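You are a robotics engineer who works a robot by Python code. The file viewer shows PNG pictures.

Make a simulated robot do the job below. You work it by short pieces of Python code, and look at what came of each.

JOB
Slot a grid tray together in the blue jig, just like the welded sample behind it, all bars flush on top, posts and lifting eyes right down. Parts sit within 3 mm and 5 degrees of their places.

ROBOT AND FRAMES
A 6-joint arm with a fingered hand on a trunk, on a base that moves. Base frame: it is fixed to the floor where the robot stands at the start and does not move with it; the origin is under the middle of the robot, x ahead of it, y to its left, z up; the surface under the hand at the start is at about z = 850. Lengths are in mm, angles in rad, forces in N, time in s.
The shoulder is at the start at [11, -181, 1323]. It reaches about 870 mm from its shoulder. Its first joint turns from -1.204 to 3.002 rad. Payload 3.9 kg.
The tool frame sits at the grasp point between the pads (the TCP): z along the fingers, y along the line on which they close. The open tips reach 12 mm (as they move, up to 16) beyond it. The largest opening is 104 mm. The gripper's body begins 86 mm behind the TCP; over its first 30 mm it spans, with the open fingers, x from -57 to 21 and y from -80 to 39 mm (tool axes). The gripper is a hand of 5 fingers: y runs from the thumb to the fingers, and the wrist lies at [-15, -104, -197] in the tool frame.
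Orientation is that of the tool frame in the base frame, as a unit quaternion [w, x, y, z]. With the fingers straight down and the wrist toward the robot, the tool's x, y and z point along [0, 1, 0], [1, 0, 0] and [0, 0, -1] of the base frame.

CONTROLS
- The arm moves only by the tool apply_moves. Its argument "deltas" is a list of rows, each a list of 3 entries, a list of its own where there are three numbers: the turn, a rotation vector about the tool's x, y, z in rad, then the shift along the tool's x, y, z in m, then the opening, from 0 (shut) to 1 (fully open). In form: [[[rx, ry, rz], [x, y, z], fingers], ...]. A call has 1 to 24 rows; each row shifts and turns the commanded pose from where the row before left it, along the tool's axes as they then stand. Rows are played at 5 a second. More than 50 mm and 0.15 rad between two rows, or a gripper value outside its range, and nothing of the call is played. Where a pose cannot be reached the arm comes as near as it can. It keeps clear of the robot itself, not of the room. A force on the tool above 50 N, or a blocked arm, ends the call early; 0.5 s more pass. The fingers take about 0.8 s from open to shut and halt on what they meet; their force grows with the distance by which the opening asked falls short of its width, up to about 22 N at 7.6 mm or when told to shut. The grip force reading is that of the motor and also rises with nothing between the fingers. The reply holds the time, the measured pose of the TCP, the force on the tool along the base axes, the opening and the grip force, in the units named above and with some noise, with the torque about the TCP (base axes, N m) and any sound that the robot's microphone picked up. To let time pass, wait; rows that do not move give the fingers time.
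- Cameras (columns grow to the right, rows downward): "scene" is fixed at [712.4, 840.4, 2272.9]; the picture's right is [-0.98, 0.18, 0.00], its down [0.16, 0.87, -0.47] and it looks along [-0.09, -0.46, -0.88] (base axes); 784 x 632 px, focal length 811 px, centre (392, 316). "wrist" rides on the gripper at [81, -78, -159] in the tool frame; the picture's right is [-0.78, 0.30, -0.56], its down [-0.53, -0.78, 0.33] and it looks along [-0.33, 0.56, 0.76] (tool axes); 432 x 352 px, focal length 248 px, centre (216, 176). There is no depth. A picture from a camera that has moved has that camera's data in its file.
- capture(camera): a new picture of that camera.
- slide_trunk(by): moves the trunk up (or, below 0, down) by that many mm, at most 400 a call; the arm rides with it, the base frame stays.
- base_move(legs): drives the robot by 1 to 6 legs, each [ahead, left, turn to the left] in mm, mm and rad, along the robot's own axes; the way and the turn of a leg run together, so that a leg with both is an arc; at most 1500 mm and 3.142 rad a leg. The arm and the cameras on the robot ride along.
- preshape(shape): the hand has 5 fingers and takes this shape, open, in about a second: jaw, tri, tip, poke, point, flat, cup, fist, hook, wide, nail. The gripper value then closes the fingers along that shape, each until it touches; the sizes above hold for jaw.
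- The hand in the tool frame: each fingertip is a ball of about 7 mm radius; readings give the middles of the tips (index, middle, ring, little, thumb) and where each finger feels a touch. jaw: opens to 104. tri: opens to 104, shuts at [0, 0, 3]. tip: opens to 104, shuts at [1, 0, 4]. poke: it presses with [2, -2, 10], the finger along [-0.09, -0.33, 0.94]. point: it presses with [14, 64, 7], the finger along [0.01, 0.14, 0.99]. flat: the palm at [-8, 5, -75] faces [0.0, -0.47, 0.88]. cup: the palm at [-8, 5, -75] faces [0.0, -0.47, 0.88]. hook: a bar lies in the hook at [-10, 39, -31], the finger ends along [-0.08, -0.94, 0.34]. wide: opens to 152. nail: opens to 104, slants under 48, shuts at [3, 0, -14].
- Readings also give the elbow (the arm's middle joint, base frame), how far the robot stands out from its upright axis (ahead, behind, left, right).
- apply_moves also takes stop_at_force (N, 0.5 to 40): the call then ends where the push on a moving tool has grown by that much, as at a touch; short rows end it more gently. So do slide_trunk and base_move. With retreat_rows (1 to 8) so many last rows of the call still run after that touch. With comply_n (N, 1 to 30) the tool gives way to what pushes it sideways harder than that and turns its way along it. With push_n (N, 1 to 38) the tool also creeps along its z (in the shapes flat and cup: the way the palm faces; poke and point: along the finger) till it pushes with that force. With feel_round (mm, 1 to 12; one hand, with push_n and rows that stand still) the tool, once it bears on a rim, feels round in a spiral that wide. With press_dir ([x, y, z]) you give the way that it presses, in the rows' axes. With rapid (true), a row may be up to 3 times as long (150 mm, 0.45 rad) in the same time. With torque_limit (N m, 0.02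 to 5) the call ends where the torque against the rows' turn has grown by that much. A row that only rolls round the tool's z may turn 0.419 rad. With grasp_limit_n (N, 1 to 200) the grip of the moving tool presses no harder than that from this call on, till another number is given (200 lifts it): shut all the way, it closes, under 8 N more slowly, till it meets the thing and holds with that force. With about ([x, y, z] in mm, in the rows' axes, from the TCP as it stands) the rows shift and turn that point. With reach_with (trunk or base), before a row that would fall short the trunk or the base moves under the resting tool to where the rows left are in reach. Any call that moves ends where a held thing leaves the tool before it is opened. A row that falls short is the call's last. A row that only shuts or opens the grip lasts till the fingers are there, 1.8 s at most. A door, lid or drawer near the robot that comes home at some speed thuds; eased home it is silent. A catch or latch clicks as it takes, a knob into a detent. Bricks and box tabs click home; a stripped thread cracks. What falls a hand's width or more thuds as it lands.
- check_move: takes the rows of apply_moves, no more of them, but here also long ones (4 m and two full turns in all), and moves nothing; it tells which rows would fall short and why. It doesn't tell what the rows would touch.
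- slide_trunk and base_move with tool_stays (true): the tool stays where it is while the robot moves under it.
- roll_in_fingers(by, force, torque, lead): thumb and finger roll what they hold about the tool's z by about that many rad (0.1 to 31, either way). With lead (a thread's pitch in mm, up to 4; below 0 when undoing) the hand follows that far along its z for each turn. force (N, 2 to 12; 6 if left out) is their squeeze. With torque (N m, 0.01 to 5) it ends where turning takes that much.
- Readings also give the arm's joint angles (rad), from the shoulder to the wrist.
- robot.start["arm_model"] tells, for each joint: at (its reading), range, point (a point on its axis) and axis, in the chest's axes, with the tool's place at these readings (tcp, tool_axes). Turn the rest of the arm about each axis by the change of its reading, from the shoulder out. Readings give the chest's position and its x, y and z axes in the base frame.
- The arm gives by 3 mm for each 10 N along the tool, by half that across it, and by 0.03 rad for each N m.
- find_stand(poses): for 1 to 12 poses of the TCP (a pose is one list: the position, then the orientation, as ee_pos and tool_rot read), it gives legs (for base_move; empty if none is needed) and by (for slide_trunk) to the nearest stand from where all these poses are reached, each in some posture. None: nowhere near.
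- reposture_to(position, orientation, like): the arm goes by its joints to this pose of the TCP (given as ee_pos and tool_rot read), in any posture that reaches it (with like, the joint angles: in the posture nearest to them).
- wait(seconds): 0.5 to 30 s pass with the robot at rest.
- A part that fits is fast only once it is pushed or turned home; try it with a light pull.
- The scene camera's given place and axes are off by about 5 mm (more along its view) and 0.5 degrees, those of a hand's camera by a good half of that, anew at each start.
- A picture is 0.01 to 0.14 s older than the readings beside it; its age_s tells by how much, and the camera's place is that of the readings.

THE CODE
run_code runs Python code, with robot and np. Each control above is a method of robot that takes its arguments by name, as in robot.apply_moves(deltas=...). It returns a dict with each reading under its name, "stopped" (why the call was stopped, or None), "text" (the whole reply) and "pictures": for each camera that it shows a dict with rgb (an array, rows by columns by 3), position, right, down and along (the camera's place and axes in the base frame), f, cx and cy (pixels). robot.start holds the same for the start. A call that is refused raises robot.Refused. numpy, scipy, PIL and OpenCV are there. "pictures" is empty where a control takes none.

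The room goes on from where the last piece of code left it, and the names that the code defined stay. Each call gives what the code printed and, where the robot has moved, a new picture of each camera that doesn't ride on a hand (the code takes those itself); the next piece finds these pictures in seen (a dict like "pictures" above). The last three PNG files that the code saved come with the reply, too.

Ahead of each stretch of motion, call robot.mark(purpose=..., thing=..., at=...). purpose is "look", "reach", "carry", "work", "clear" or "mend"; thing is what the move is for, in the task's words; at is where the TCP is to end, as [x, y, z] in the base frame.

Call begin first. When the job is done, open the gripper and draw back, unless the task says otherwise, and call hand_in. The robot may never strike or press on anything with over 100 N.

Request:
begin()

```text
The code runs in /workdir/runs/start0.
t: 0.0
ee_pos: [603.7, -81.3, 1264.8]
tool_rot: [-0.001, 0.707, 0.707, 0.0]
force: [0.5, 0.3, 0.3]
ft_torque: [-0.02, -0.03, 0.0]
gripper_width: 103.6
grasp_force: 0.1
shape: jaw
fingertips: [[5.6, 57.9, 2.8], [-11.1, 58.7, 4.1], [-28.2, 58.2, 0.0], [-42.8, 56.8, -18.7], [0.6, -58.8, 1.8]]
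joint angles: [1.159, -0.365, 0.0, 1.395, -0.337, -1.913, 0.066]
elbow: [308.1, -61.8, 1223.7]
trunk travel left (down, up): [-425.0, 32.0]
robot x, y, heading: [1.4, -0.9, 0.001]
stands out: [681.0, 284.0, 284.0, 284.0]
chest position: [-27.3, -3.0, 1321.3]
chest axes: [[1.0, 0.0, -0.0053], [0.0, 1.0, 0.0011], [0.0053, -0.0011, 1.0]]
at 0 s; pictures: scene
```

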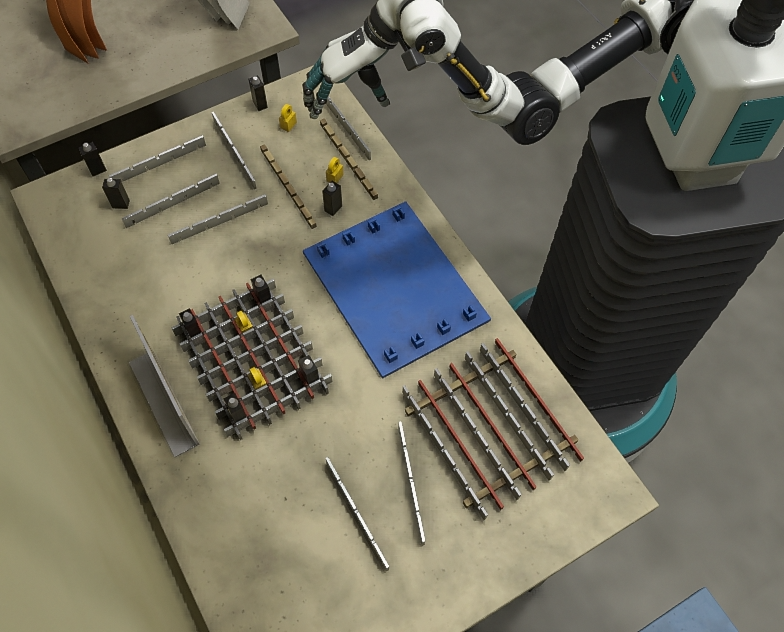

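```python
import numpy as np, cv2, json
from PIL import Image
print(robot.start.keys())
print(robot.start['text'] if 'text' in robot.start else '')
print(robot.start['arm_model'])
s=robot.start['pictures']['scene']
print({k:v for k,v in s.items() if k!='rgb'})
def crop(img,box,sc,name):
    im=Image.fromarray(img).crop(box); im=im.resize((im.width*sc,im.height*sc),Image.LANCZOS); im.save(name)
crop(s['rgb'],(120,260,350,470),5,'a.png')
crop(s['rgb'],(60,60,400,260),4,'b.png')
crop(s['rgb'],(300,320,600,590),4,'c.png')
```

```text
dict_keys(['stopped', 'text', 't', 'ee_pos', 'tool_rot', 'force', 'ft_torque', 'gripper_width', 'grasp_force', 'shape', 'fingertips', 'joint angles', 'elbow', 'trunk travel left (down, up)', 'robot x, y, heading', 'stands out', 'chest position', 'chest axes', 'pictures', 'arm_model'])
t: 0.0
ee_pos: [603.7, -81.3, 1264.8]
tool_rot: [-0.001, 0.707, 0.707, 0.0]
force: [0.5, 0.3, 0.3]
ft_torque: [-0.02, -0.03, 0.0]
gripper_width: 103.6
grasp_force: 0.1
shape: jaw
fingertips: [[5.6, 57.9, 2.8], [-11.1, 58.7, 4.1], [-28.2, 58.2, 0.0], [-42.8, 56.8, -18.7], [0.6, -58.8, 1.8]]
joint angles: [1.159, -0.365, 0.0, 1.395, -0.337, -1.913, 0.066]
elbow: [308.1, -61.8, 1223.7]
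trunk travel left (down, up): [-425.0, 32.0]
robot x, y, heading: [1.4, -0.9, 0.001]
stands out: [681.0, 284.0, 284.0, 284.0]
chest position: [-27.3, -3.0, 1321.3]
chest axes: [[1.0, 0.0, -0.0053], [0.0, 1.0, 0.0011], [0.0053, -0.0011, 1.0]]
{'at': [1.15803, -0.36425, 0.0, 1.39469, -0.33702, -1.91358, 0.06667], 'range': [[-1.15192, 2.96706], [-0.40143, 2.56563], [0.0, 0.0], [0.03491, 2.51327], [-2.86234, 2.86234], [-2.00713, 2.00713], [-3.00197, 3.00197]], 'point': [[37.7, -110.2, 1.2], [37.7, -179.9, 1.3], [122.7, -144.5, -35.8], [333.1, -62.1, -95.0], [408.9, -45.5, -29.6], [524.1, -94.0, 145.5], [557.4, -94.1, 101.7]], 'axis': [[0.0, -1.0, 0.0011], [-0.3994, -0.001, -0.9168], [0.0, 0.0, 0.0], [0.3267, -0.9345, -0.1413], [0.5433, 0.0633, 0.8371], [0.0526, -0.9978, 0.0413], [0.6065, -0.001, -0.7951]], 'slides': [False, False, False, False, False, False, False], 'tcp': [629.7, -79.2, -51.2], 'tool_axes': [[0.0004, 1.0, -0.0009], [1.0, -0.0004, 0.0058], [0.0058, -0.0009, -1.0]]}
{'position': array([ 712.4,  840.4, 2272.9]), 'right': array([-0.9828,  0.1846,  0.    ]), 'down': array([ 0.1626,  0.866 , -0.4728]), 'along': array([-0.0873, -0.4647, -0.8812]), 'f': 811.4, 'cx': 392.0, 'cy': 316.0, 'age_s': 0.047}
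at 0 s; pictures: a.png, b.png, c.png
```

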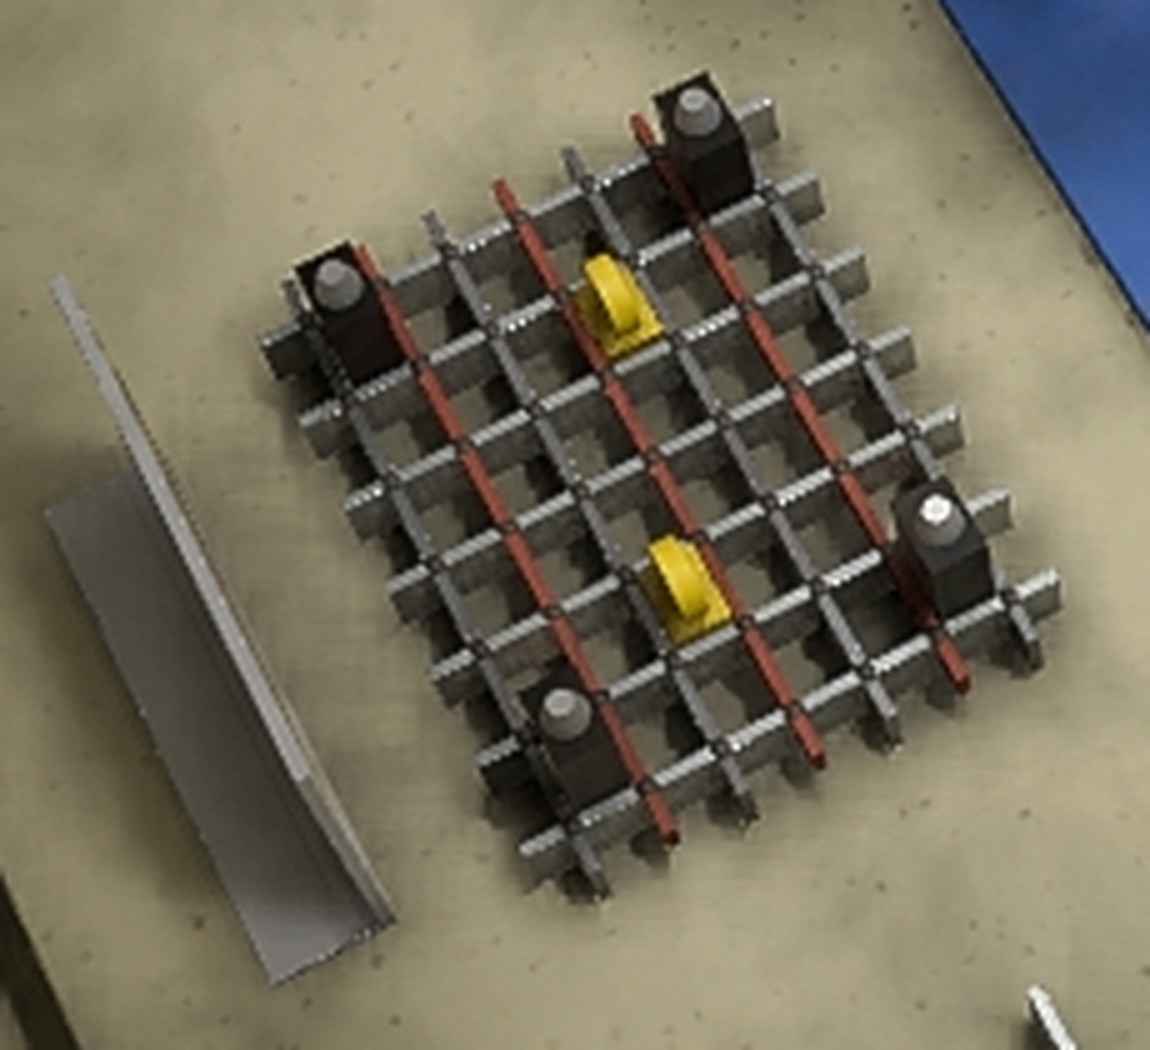

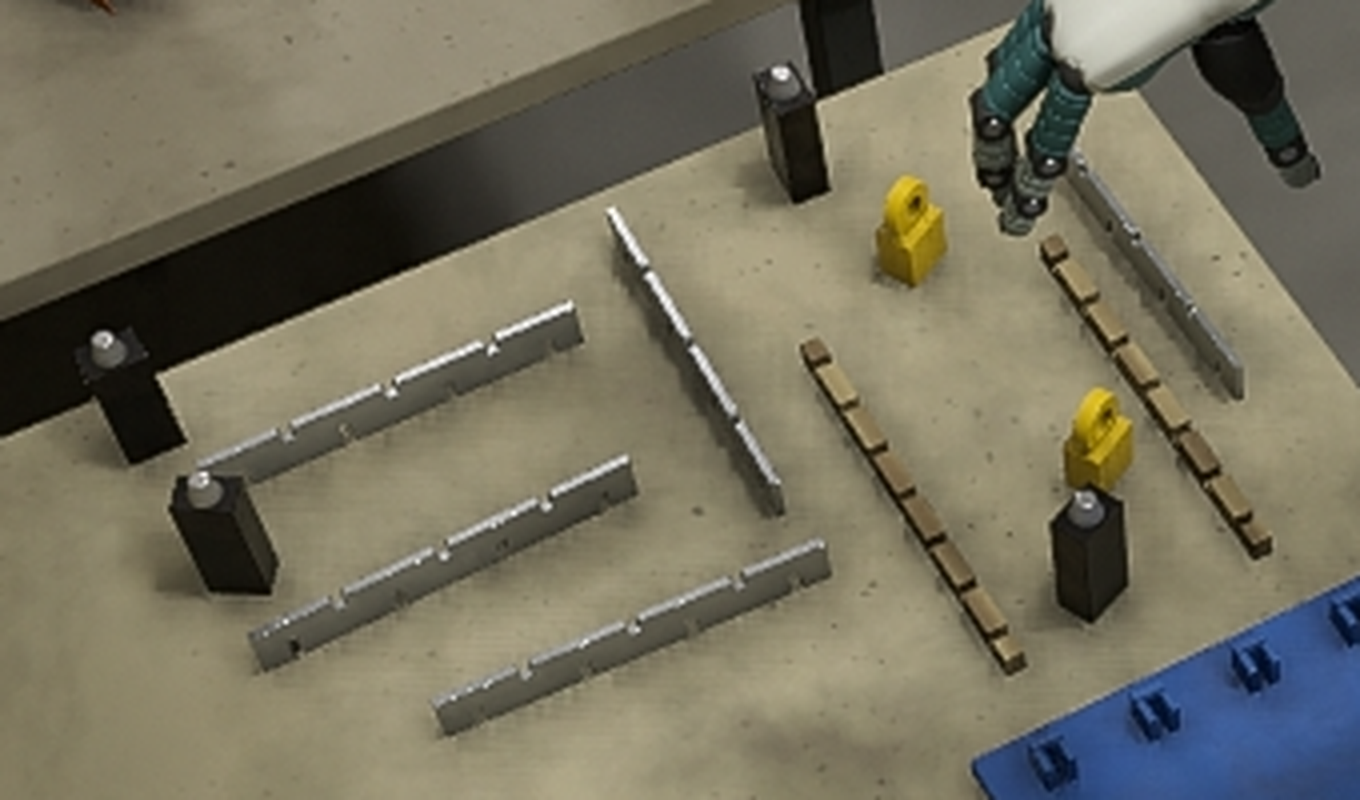

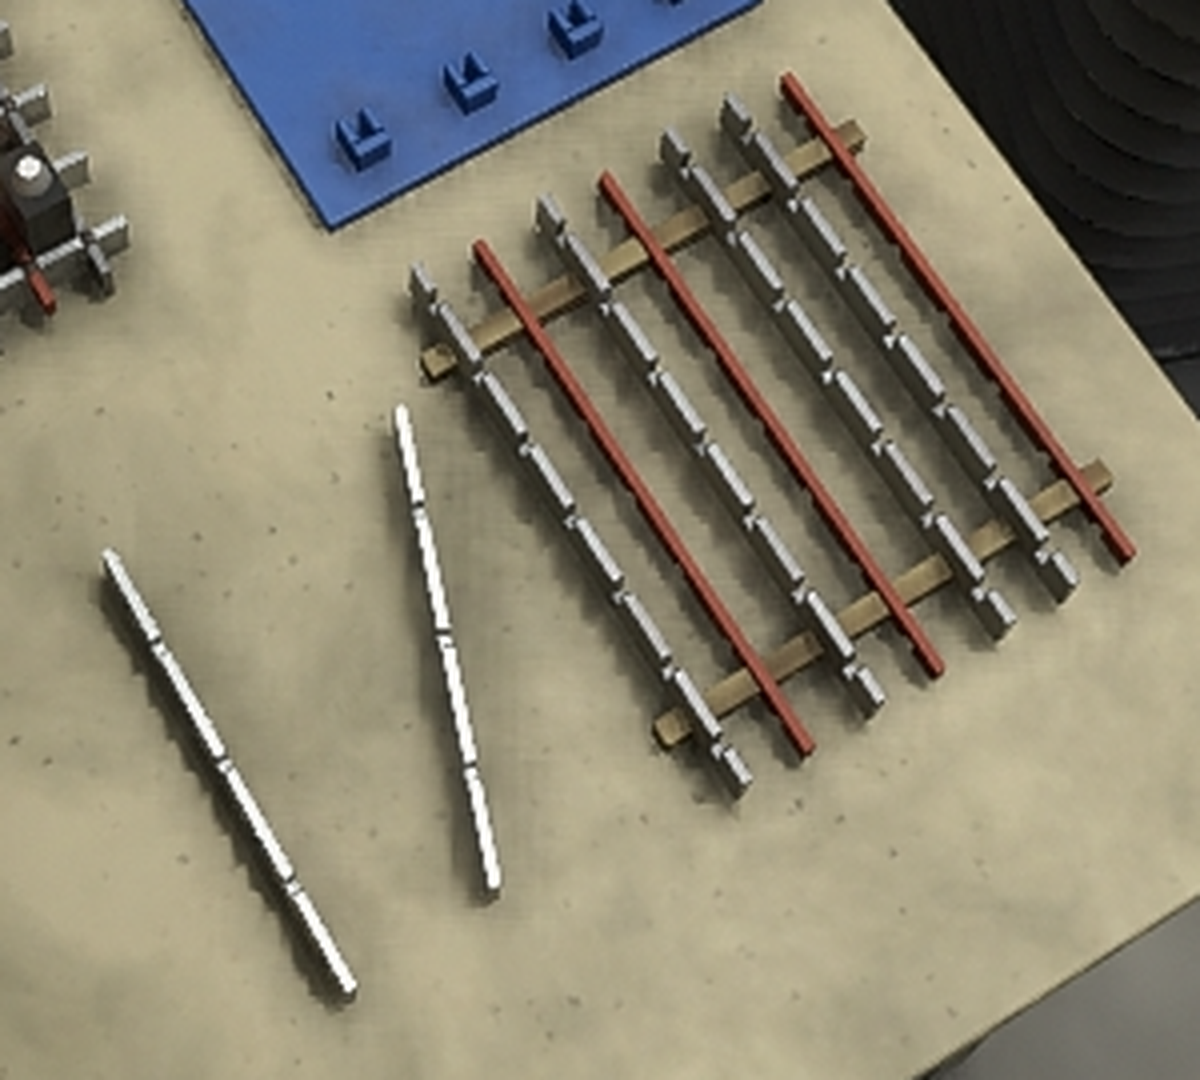

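```python
r=robot.capture(camera='wrist'); w=r['pictures']['wrist']
print({k:v for k,v in w.items() if k!='rgb'})
crop(w['rgb'],(0,0,432,352),3,'a.png')
ims=[]
for i in range(8):
    r=robot.capture(camera='scene'); ims.append(r['pictures']['scene']['rgb'].astype(float))
print(r['t'])
S0=dict(r['pictures']['scene']); S0['rgb']=np.mean(ims,0).round().astype(np.uint8)
print(np.std(ims,0).mean())
def proj(c,P):
    P=np.asarray(P,float); d=P-np.asarray(c['position'])
    z=d@np.asarray(c['along']); return np.stack([c['cx']+c['f']*(d@np.asarray(c['right']))/z, c['cy']+c['f']*(d@np.asarray(c['down']))/z],-1)
def ray(c,u,v):
    return np.asarray(c['along'])+(u-c['cx'])/c['f']*np.asarray(c['right'])+(v-c['cy'])/c['f']*np.asarray(c['down'])
def bp(c,u,v,z):
    d=ray(c,u,v); p=np.asarray(c['position']); return p+d*(z-p[2])/d[2]
def ortho(c,x0,x1,y0,y1,z,sc,name=None,grid=50):
    # picture: up=+x, left=+y
    xs=np.arange(x1,x0,-1/sc); ys=np.arange(y1,y0,-1/sc)
    X,Y=np.meshgrid(xs,ys,indexing='ij')
    uv=proj(c,np.stack([X,Y,np.full_like(X,z)],-1)).astype(np.float32)
    o=cv2.remap(c['rgb'],uv[...,0]-0.5,uv[...,1]-0.5,cv2.INTER_CUBIC)
    if grid:
        for x in range(int(np.ceil(x0/grid))*grid,int(x1),grid):
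            r_=int((x1-x)*sc); cv2.line(o,(0,r_),(12,r_),(255,255,0),1); cv2.putText(o,str(x),(14,r_+4),0,0.4,(255,255,0),1)
        for y in range(int(np.ceil(y0/grid))*grid,int(y1),grid):
            c_=int((y1-y)*sc); cv2.line(o,(c_,0),(c_,12),(255,255,0),1); cv2.putText(o,str(y),(c_-12,24),0,0.4,(255,255,0),1)
    if name: Image.fromarray(o).save(name)
    return o
ortho(S0,250,1150,-800,700,850,1,'b.png');
```

```text
{'position': array([ 524.8,   -1.7, 1424.6]), 'right': array([ 0.2967, -0.7763,  0.5562]), 'down': array([-0.7769, -0.535 , -0.3321]), 'along': array([ 0.5553, -0.3336, -0.7617]), 'f': 248.1, 'cx': 216.0, 'cy': 176.0, 'age_s': 0.042}
Traceback (most recent call last):
  File "code2", line 8, in <module>
    print(r['t'])
          ~^^^^^
KeyError: 't'
at 0 s; pictures: a.png
```

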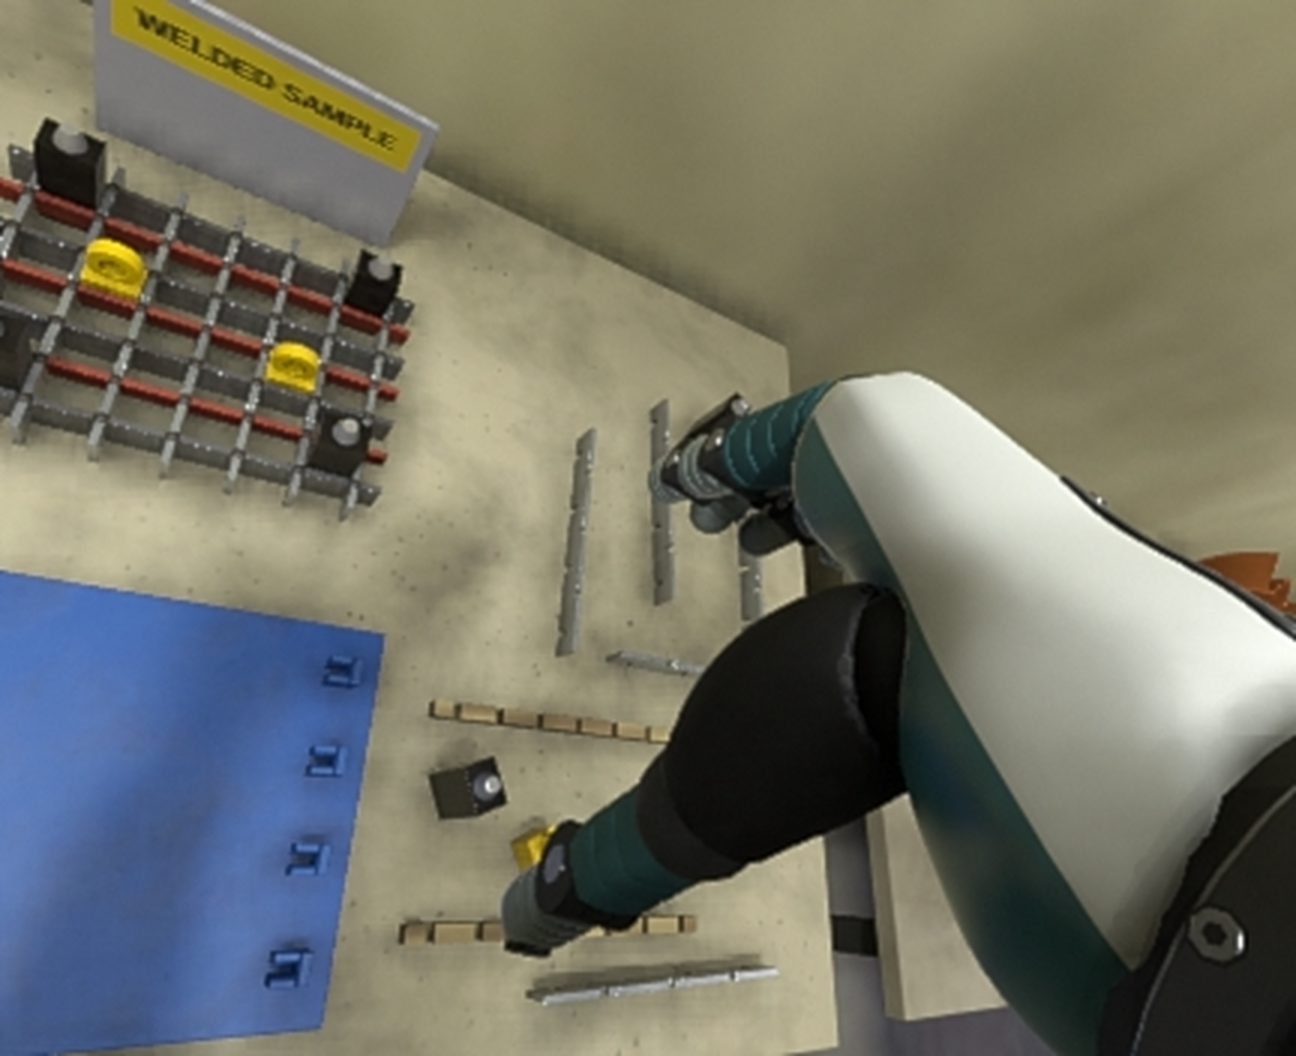

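```python
print(r.keys(), r['text'])
S0=dict(r['pictures']['scene']); S0['rgb']=np.mean(ims,0).round().astype(np.uint8)
W0=w
print(np.std(ims,0).mean())
def proj(c,P):
    P=np.asarray(P,float); d=P-np.asarray(c['position'])
    z=d@np.asarray(c['along']); return np.stack([c['cx']+c['f']*(d@np.asarray(c['right']))/z, c['cy']+c['f']*(d@np.asarray(c['down']))/z],-1)
def ray(c,u,v):
    return np.asarray(c['along'])+(u-c['cx'])/c['f']*np.asarray(c['right'])+(v-c['cy'])/c['f']*np.asarray(c['down'])
def bp(c,u,v,z):
    d=ray(c,u,v); p=np.asarray(c['position']); return p+d*(z-p[2])/d[2]
def ortho(c,x0,x1,y0,y1,z,sc,name=None,grid=50):
    # picture: up=+x, left=+y
    xs=np.arange(x1,x0,-1/sc); ys=np.arange(y1,y0,-1/sc)
    X,Y=np.meshgrid(xs,ys,indexing='ij')
    uv=proj(c,np.stack([X,Y,np.full_like(X,z)],-1)).astype(np.float32)
    o=cv2.remap(c['rgb'],uv[...,0]-0.5,uv[...,1]-0.5,cv2.INTER_CUBIC)
    if grid:
        for x in range(int(np.ceil(x0/grid))*grid,int(x1),grid):
            r_=int((x1-x)*sc); cv2.line(o,(0,r_),(12,r_),(255,255,0),1); cv2.putText(o,str(x),(14,r_+4),0,0.4,(255,255,0),1)
        for y in range(int(np.ceil(y0/grid))*grid,int(y1),grid):
            c_=int((y1-y)*sc); cv2.line(o,(c_,0),(c_,12),(255,255,0),1); cv2.putText(o,str(y),(c_-12,24),0,0.4,(255,255,0),1)
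    if name: Image.fromarray(o).save(name)
    return o
ortho(S0,250,1150,-800,700,850,1,'b.png');
ortho(W0,250,1150,-800,700,850,1,'c.png');
```

```text
dict_keys(['stopped', 'text', 'taken', 'pictures']) taken
0.690014537842395
at 0 s; pictures: b.png, c.png
```

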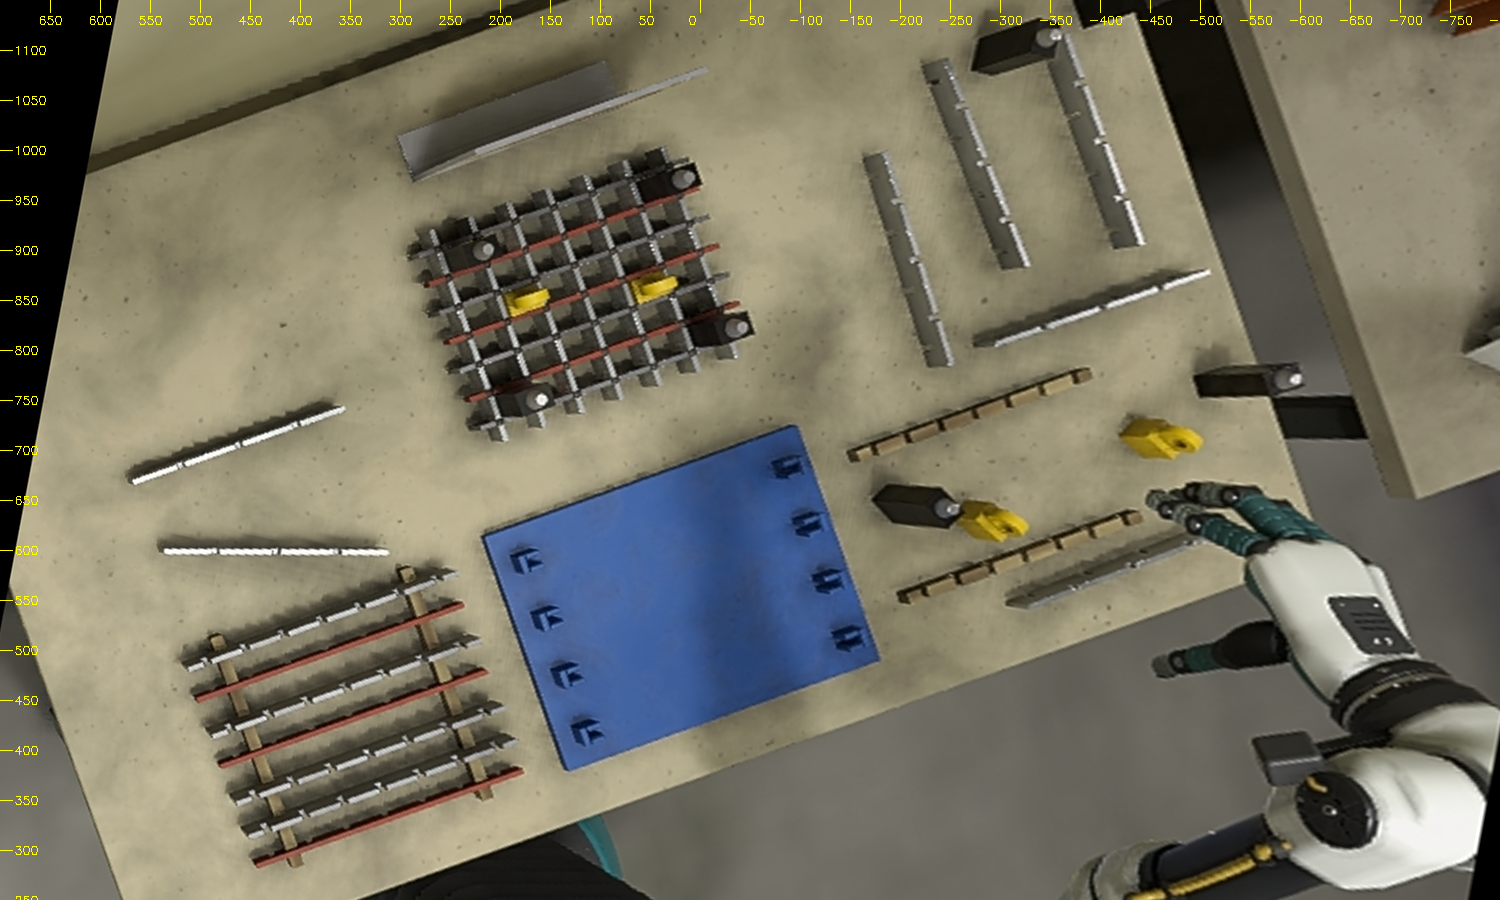

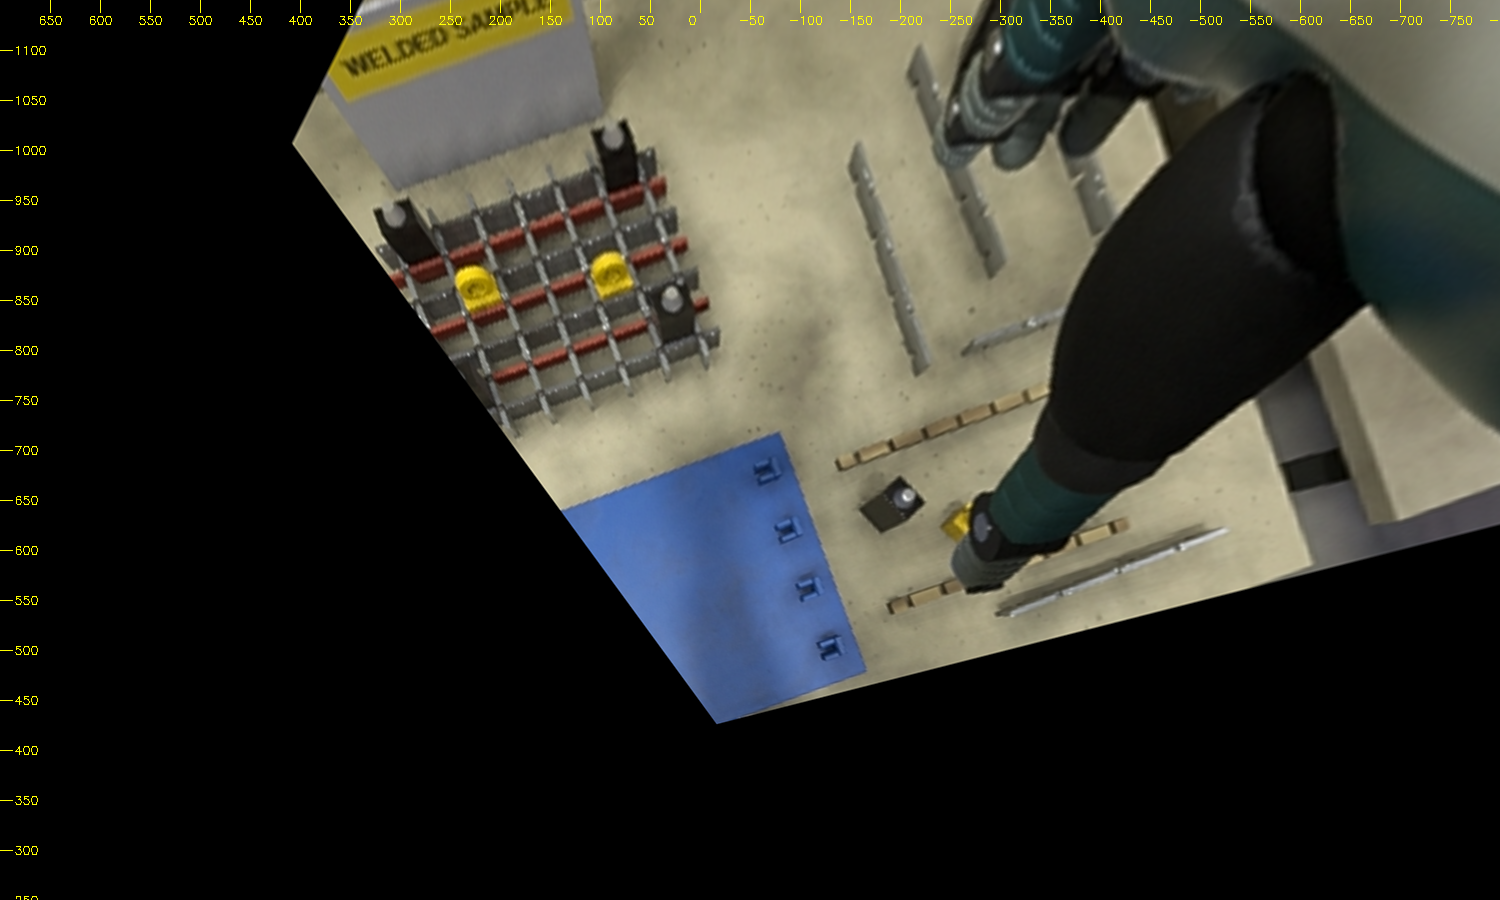

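```python
from scipy.spatial.transform import Rotation as Rot
TH=np.radians(19.7)
def T2B(a,b,z=0,th=None):
    th=TH if th is None else th
    a=np.asarray(a,float);b=np.asarray(b,float)
    return np.stack([a*np.cos(th)-b*np.sin(th),a*np.sin(th)+b*np.cos(th),z+0*a],-1)
def B2T(P,th=None):
    th=TH if th is None else th
    P=np.asarray(P,float)
    return np.stack([P[...,0]*np.cos(th)+P[...,1]*np.sin(th),-P[...,0]*np.sin(th)+P[...,1]*np.cos(th),P[...,2]],-1)
def orthoT(c,x0,x1,y0,y1,z,sc,name=None,grid=20):
    xs=x1-(np.arange(int((x1-x0)*sc))+.5)/sc; ys=y1-(np.arange(int((y1-y0)*sc))+.5)/sc
    X,Y=np.meshgrid(xs,ys,indexing='ij')
    uv=proj(c,T2B(X,Y,z)).astype(np.float32)
    o=cv2.remap(c['rgb'],uv[...,0]-0.5,uv[...,1]-0.5,cv2.INTER_CUBIC)
    if grid:
        for x in range(int(np.ceil(x0/grid))*grid,int(x1),grid):
            r_=int((x1-x)*sc); cv2.line(o,(0,r_),(12,r_),(255,255,0),1); cv2.putText(o,str(x),(14,r_+4),0,0.4,(255,255,0),1)
        for y in range(int(np.ceil(y0/grid))*grid,int(y1),grid):
            c_=int((y1-y)*sc); cv2.line(o,(c_,0),(c_,12),(255,255,0),1); cv2.putText(o,str(y),(c_-12,24),0,0.4,(255,255,0),1)
    if name: Image.fromarray(o).save(name)
    return o
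orthoT(S0,380,700,-350,420,875,2,'a.png');
orthoT(S0,720,1010,-370,20,875,3.5,'b.png');
orthoT(S0,380,1020,-800,-340,875,2,'c.png');
```

```text
at 0 s; pictures: a.png, b.png, c.png
```

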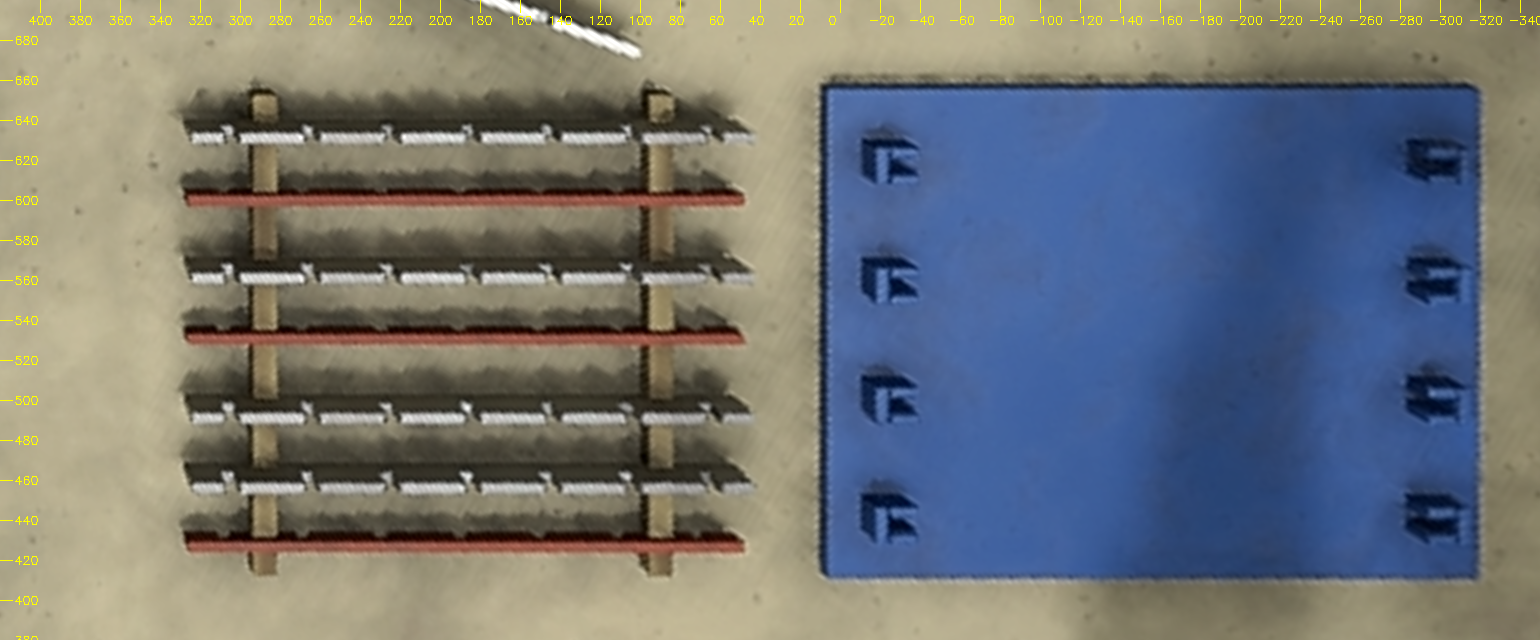

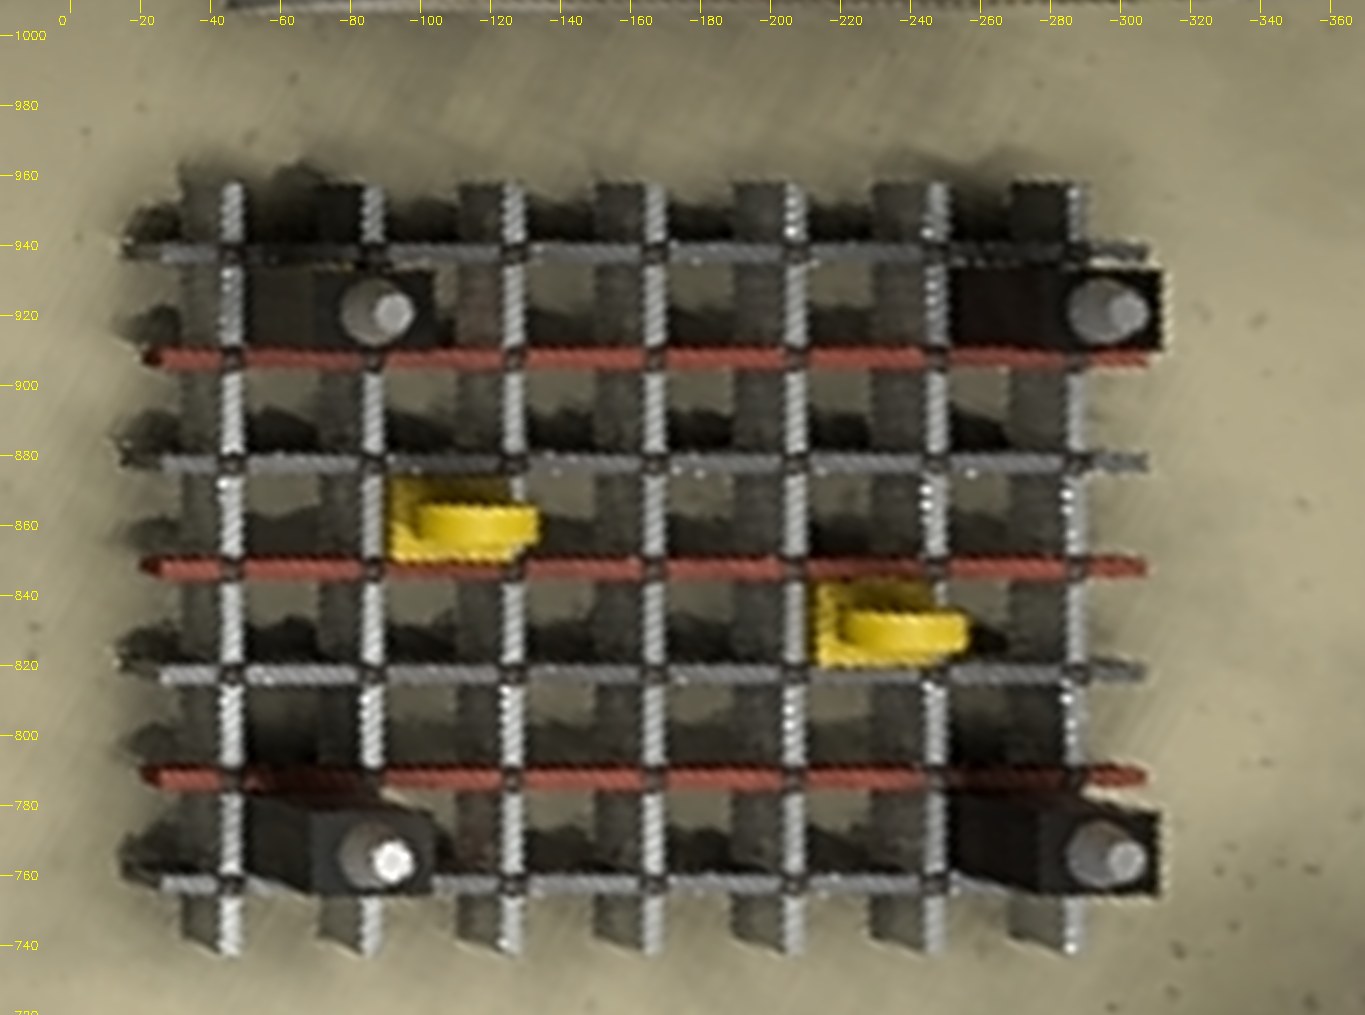

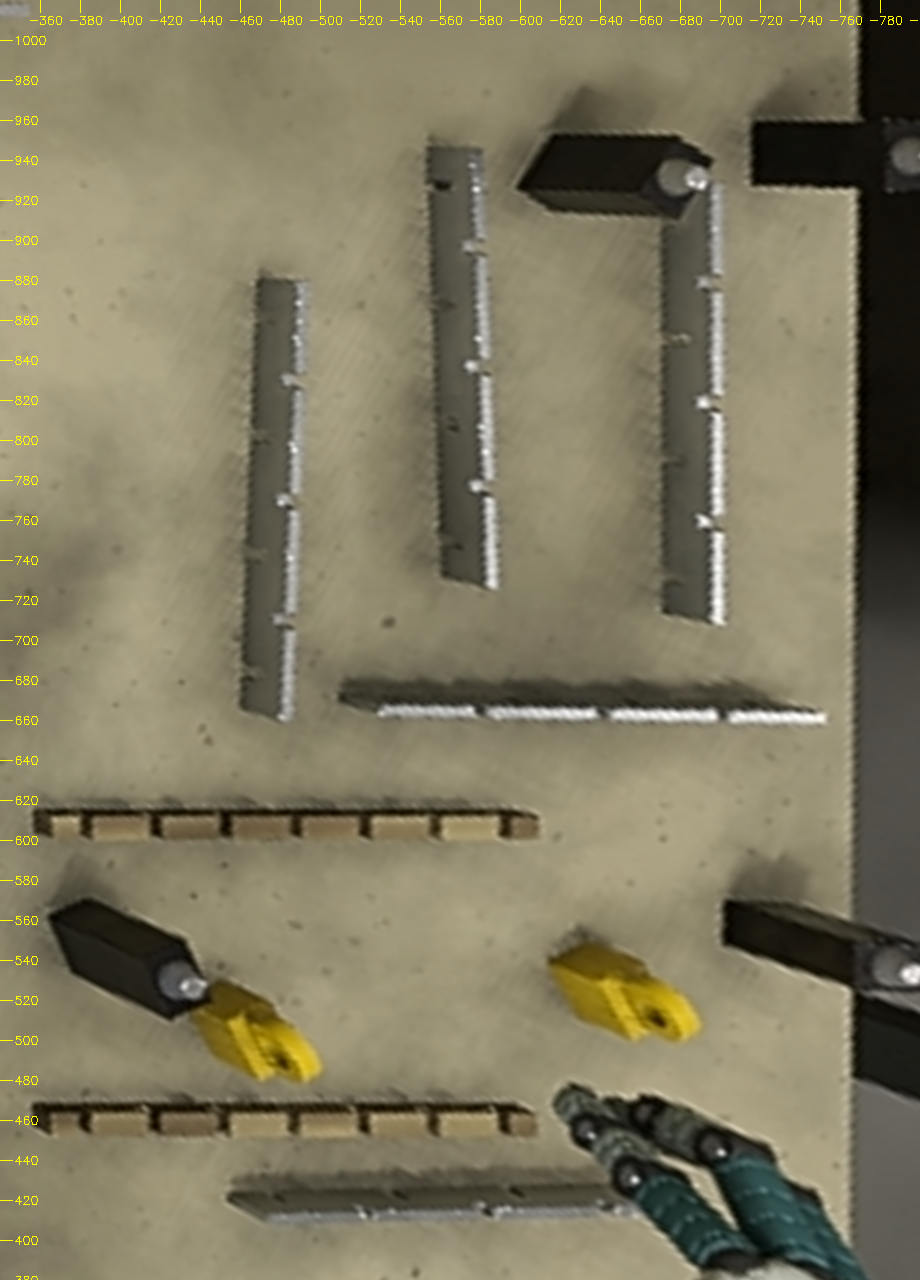

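```python
def Rtool(psi,tilt=0.0):
    # fingers down; tool y points along table angle psi (0=+a, 90deg=+b); tilt about tool x
    t=TH+psi
    y=np.array([np.cos(t),np.sin(t),0]); z=np.array([0,0,-1.]); x=np.cross(y,z)
    return np.stack([x,y,z],1)@Rot.from_rotvec([tilt,0,0]).as_matrix()
def quat(R):
    q=Rot.from_matrix(R).as_quat(); return [q[3],q[0],q[1],q[2]]
def q2R(q): return Rot.from_quat([q[1],q[2],q[3],q[0]]).as_matrix()
def pose(a,b,z,psi): return [float(v) for v in list(T2B(a,b,z))+quat(Rtool(np.radians(psi)))]
tests={'rack':[pose(631,185,870,0),pose(427,185,870,0)],
'jig0':[pose(445,-155,875,0),pose(625,-155,875,0)],
'jig90':[pose(535,-35,875,90),pose(535,-275,875,90)],
'jig-90':[pose(535,-35,875,-90),pose(535,-275,875,-90)],
'C6':[pose(819,197,870,0)],'C7':[pose(706,198,870,-20)],
'C1':[pose(770,-486,870,90)],'C2':[pose(837,-582,870,90)],'C3':[pose(819,-698,870,90)],
'C1m':[pose(770,-486,870,-90)],'C3m':[pose(819,-698,870,-90)],
'C4':[pose(663,-641,870,0)],'C5':[pose(412,-585,870,0)],
'P2':[pose(935,-615,920,40)],'P3':[pose(943,-725,920,0)],'P4':[pose(558,-715,920,0)]}
for k,v in tests.items():
    try:
        r=robot.find_stand(poses=v); print(k,r['text'])
    except Exception as e: print(k,'ERR',e)
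print(r)
```

```text
rack legs: [[0.0, 150.0, 0.0], [0.0, 0.0, 1.047]]
by: 0.0
jig0 legs: [[75.0, 150.0, 0.0], [0.0, 0.0, 0.262]]
by: 0.0
jig90 legs: [[75.0, 0.0, 0.0], [0.0, 0.0, 0.262]]
by: -100.0
jig-90 legs: [[0.0, 150.0, 0.0], [0.0, 0.0, 0.524]]
by: 0.0
C6 legs: [[150.0, 150.0, 0.0], [0.0, 0.0, 0.524]]
by: -200.0
C7 legs: [[0.0, 150.0, 0.0], [0.0, 0.0, 0.524]]
by: -300.0
C1 legs: [[300.0, -150.0, 0.0], [0.0, 0.0, 0.524]]
by: -200.0
C2 legs: [[375.0, -300.0, 0.0], [0.0, 0.0, 0.262]]
by: -200.0
C3 legs: [[375.0, -300.0, 0.0], [0.0, 0.0, 0.262]]
by: -200.0
C1m legs: [[225.0, 75.0, 0.0], [0.0, 0.0, 0.262]]
by: -200.0
C3m legs: [[375.0, -300.0, 0.0], [0.0, 0.0, 0.262]]
by: -200.0
C4 legs: [[225.0, -75.0, 0.0]]
by: -200.0
C5 legs: [[75.0, 0.0, 0.0]]
by: -100.0
P2 legs: [[375.0, -300.0, 0.0], [0.0, 0.0, 0.262]]
by: -200.0
P3 legs: [[375.0, -300.0, 0.0], [0.0, 0.0, 0.262]]
by: -200.0
P4 legs: [[150.0, -150.0, 0.0]]
by: -200.0
{'stopped': None, 'text': 'legs: [[150.0, -150.0, 0.0]]\nby: -200.0', 'legs': [[150.0, -150.0, 0.0]], 'by': -200.0, 'pictures': {}}
at 0 s; pictures: scene
```

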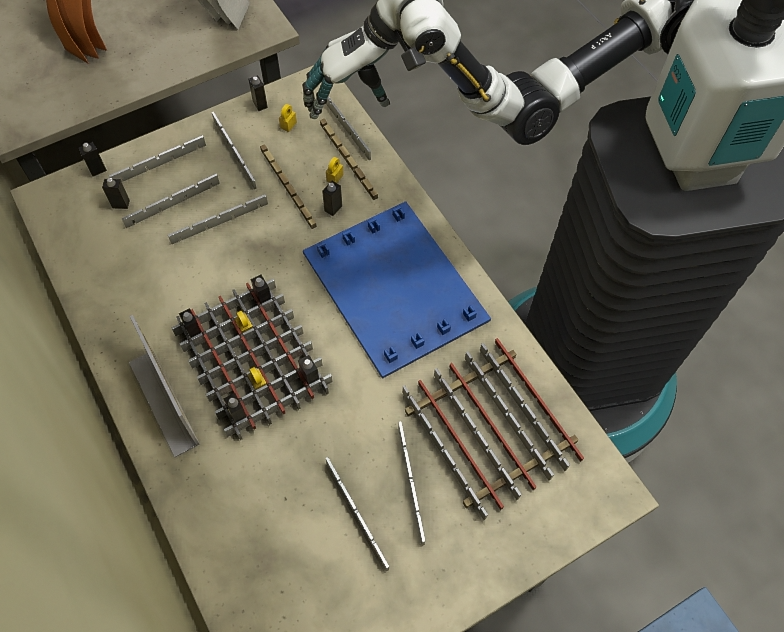

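```python
AM=robot.start['arm_model']
q_at=np.array(AM['at']); RNG=np.array(AM['range']); PT=np.array(AM['point']); AX=np.array(AM['axis'])
TCP0=np.array(AM['tcp']); RT0=np.array(AM['tool_axes']).T
print(RT0)
IDX=[0,1,3,4,5,6]
def rodr(a,t):
    K=np.array([[0,-a[2],a[1]],[a[2],0,-a[0]],[-a[1],a[0],0]]); return np.eye(3)+np.sin(t)*K+(1-np.cos(t))*K@K
AXn=AX/np.maximum(np.linalg.norm(AX,axis=1,keepdims=True),1e-9)
def fk(q,full=False):
    R=np.eye(3);t=np.zeros(3);pts=[];axs=[]
    for i in IDX:
        pts.append(R@PT[i]+t);axs.append(R@AXn[i])
        Ri=rodr(AXn[i],q[i]-q_at[i]); ti=PT[i]-Ri@PT[i]
        t=R@ti+t; R=R@Ri
    p=R@TCP0+t; Rr=R@RT0
    return (p,Rr,np.array(pts),np.array(axs)) if full else (p,Rr)
def ik(p,R,q0,it=60):
    q=np.array(q0,float)
    for k in range(it):
        pp,RR,pts,axs=fk(q,True)
        E=R@RR.T; er=Rot.from_matrix(E).as_rotvec()
        e=np.r_[(p-pp)/300,er]
        if np.linalg.norm(e)<1e-4: break
        J=np.r_[np.cross(axs,pp-pts).T/300,axs.T]
        dq=np.linalg.solve(J.T@J+1e-3*np.eye(6),J.T@e)
        m=np.abs(dq).max()
        if m>0.3: dq*=0.3/m
        q[IDX]+=dq; q=np.clip(q,RNG[:,0],RNG[:,1])
    return q,np.linalg.norm(e)*300
def chest(ra,rb,hd,dz):
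    # robot at table coords, heading relative to the table
    Rb=rodr(np.array([0,0,1.]),TH+hd); p=T2B(ra,rb,0)+Rb@np.array([-28.7,-2.1,1321.3+dz]); return p,Rb
def reach(stand,a,b,z,psi,q0=None,tilt=0):
    cp,cR=chest(*stand); p=cR.T@(T2B(a,b,z)-cp); R=cR.T@Rtool(np.radians(psi),np.radians(tilt))
    q,e=ik(p,R,q_at if q0 is None else q0)
    mg=np.min(np.minimum(q-RNG[:,0],RNG[:,1]-q)[IDX])
    return q,e,mg
im=S0['rgb'].copy()
for z in (0,850,1100):
    for r_ in (200,284):
        th=np.linspace(0,2*np.pi,100); uv=proj(S0,np.stack([r_*np.cos(th),r_*np.sin(th),z+0*th],-1))
        cv2.polylines(im,[uv.astype(np.int32)],False,(255,0,0) if r_==284 else (0,255,0),1)
crop(im,(400,0,784,500),2,'a.png')
for st in [(100,250,0,-200),(100,250,0,-100),(100,200,0.3,-150),(100,300,0,-150)]:
    print(st)
    for nm,t in dict(r1=(631,185,870,0),r2=(427,185,870,0),j1=(445,-155,875,0),j2=(625,-155,875,0),j3=(535,-35,875,90),j4=(535,-275,875,90),j5=(535,-35,875,-90),j6=(535,-275,875,-90),C6=(819,197,870,0),C7=(706,198,870,-20)).items():
        q,e,mg=reach(st,*t); print(' ',nm,q.round(2),round(e,1),round(mg,2))
```

```text
[[ 4.0e-04  1.0e+00  5.8e-03]
 [ 1.0e+00 -4.0e-04 -9.0e-04]
 [-9.0e-04  5.8e-03 -1.0e+00]]
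(100, 250, 0, -200)
  r1 [ 0.55 -0.4   0.    1.75 -0.56 -1.63 -0.1 ] 93.0 0.0
  r2 [ 0.02 -0.33  0.    2.51 -2.86  2.01  2.89] 193.8 0.0
  j1 [-0.14  1.31  0.    2.42  1.11 -1.21  0.63] 152.8 0.09
  j2 [ 0.49  0.64  0.    1.78  0.63 -1.58  0.13] 0.0 0.43
  j3 [ 0.56  0.62  0.    1.81  1.47 -2.01 -0.94] 16.0 0.0
  j4 [ 1.02  0.8   0.    0.81  1.1  -2.01 -1.79] 71.2 0.0
  j5 [ 0.55 -0.15  0.    1.76 -0.95 -2.01  1.05] 41.0 0.0
  j6 [ 0.51  0.59  0.    1.63 -0.12 -2.01  1.24] 7.5 0.0
  C6 [ 1.14 -0.3   0.    0.63 -0.28 -1.17  0.26] 0.0 0.1
  C7 [ 0.74 -0.4   0.    1.31 -0.71 -1.5   0.43] 68.1 0.0
(100, 250, 0, -100)
  r1 [ 0.37 -0.4   0.    1.65 -0.5  -1.37 -0.04] 64.7 0.0
  r2 [-0.29 -0.3   0.    2.51 -2.86  1.6   2.9 ] 169.2 0.0
  j1 [-0.65  1.53  0.    2.32  0.88 -0.56  0.72] 176.7 0.2
  j2 [ 0.34  0.56  0.    1.67  0.55 -1.35  0.05] 0.0 0.66
  j3 [ 0.42  0.53  0.    1.71  1.27 -1.94 -1.17] 0.0 0.06
  j4 [ 1.1   0.71  0.    0.36  0.84 -1.94 -2.12] 0.2 0.07
  j5 [ 0.36 -0.15  0.    1.67 -0.85 -1.93  1.27] 0.0 0.08
  j6 [ 0.36  0.53  0.    1.52 -0.15 -1.81  1.36] 0.0 0.2
  C6 [ 1.14 -0.28  0.    0.31 -0.33 -0.85  0.36] 0.0 0.12
  C7 [ 0.61 -0.4   0.    1.19 -0.71 -1.27  0.53] 43.2 0.0
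(100, 200, 0.3, -150)
  r1 [ 0.39 -0.33  0.    1.87 -0.5  -1.61  0.14] 0.0 0.07
  r2 [-0.2  -0.06  0.    2.51 -2.86  1.84  3.  ] 215.4 0.0
  j1 [-0.66  1.35  0.    2.51  0.81 -1.21  1.16] 234.2 0.0
  j2 [-0.35  1.48  0.    2.06  0.92 -0.87  0.9 ] 90.9 0.45
  j3 [-0.36  1.78  0.    2.01  2.25 -0.8  -1.18] 1.4 0.5
  j4 [-0.26  1.58  0.    1.25  2.31 -1.4  -1.75] 26.5 0.55
  j5 [ 0.32  0.08  0.    1.96 -0.77 -2.01  1.31] 111.5 0.0
  j6 [-0.21  1.22  0.    2.04  0.78 -2.01  2.26] 66.5 0.0
  C6 [ 0.9  -0.08  0.    0.98 -0.27 -1.27  0.35] 0.0 0.32
  C7 [ 0.61 -0.28  0.    1.45 -0.65 -1.54  0.59] 0.0 0.12
(100, 300, 0, -150)
  r1 [ 0.46 -0.39  0.    1.77 -0.38 -1.57 -0.07] 0.0 0.01
  r2 [-0.04  0.14  0.    2.51 -2.86  1.85  3.  ] 105.2 0.0
  j1 [-0.38  1.5   0.    2.24  1.15 -0.8   0.55] 165.9 0.27
  j2 [ 0.41  0.72  0.    1.63  0.71 -1.38  0.04] 0.0 0.62
  j3 [ 0.49  0.69  0.    1.66  1.44 -1.97 -1.16] 0.0 0.03
  j4 [ 1.29  0.73  0.    0.22  0.67 -1.96 -2.25] 37.0 0.05
  j5 [ 0.45  0.01  0.    1.74 -0.74 -2.01  1.17] 16.7 0.0
  j6 [ 0.44  0.67  0.    1.48 -0.03 -1.82  1.3 ] 0.0 0.18
  C6 [ 1.06 -0.21  0.    0.66 -0.22 -1.09  0.19] 0.0 0.19
  C7 [ 0.66 -0.39  0.    1.34 -0.6  -1.42  0.4 ] 0.0 0.02
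at 0 s; pictures: a.png
```

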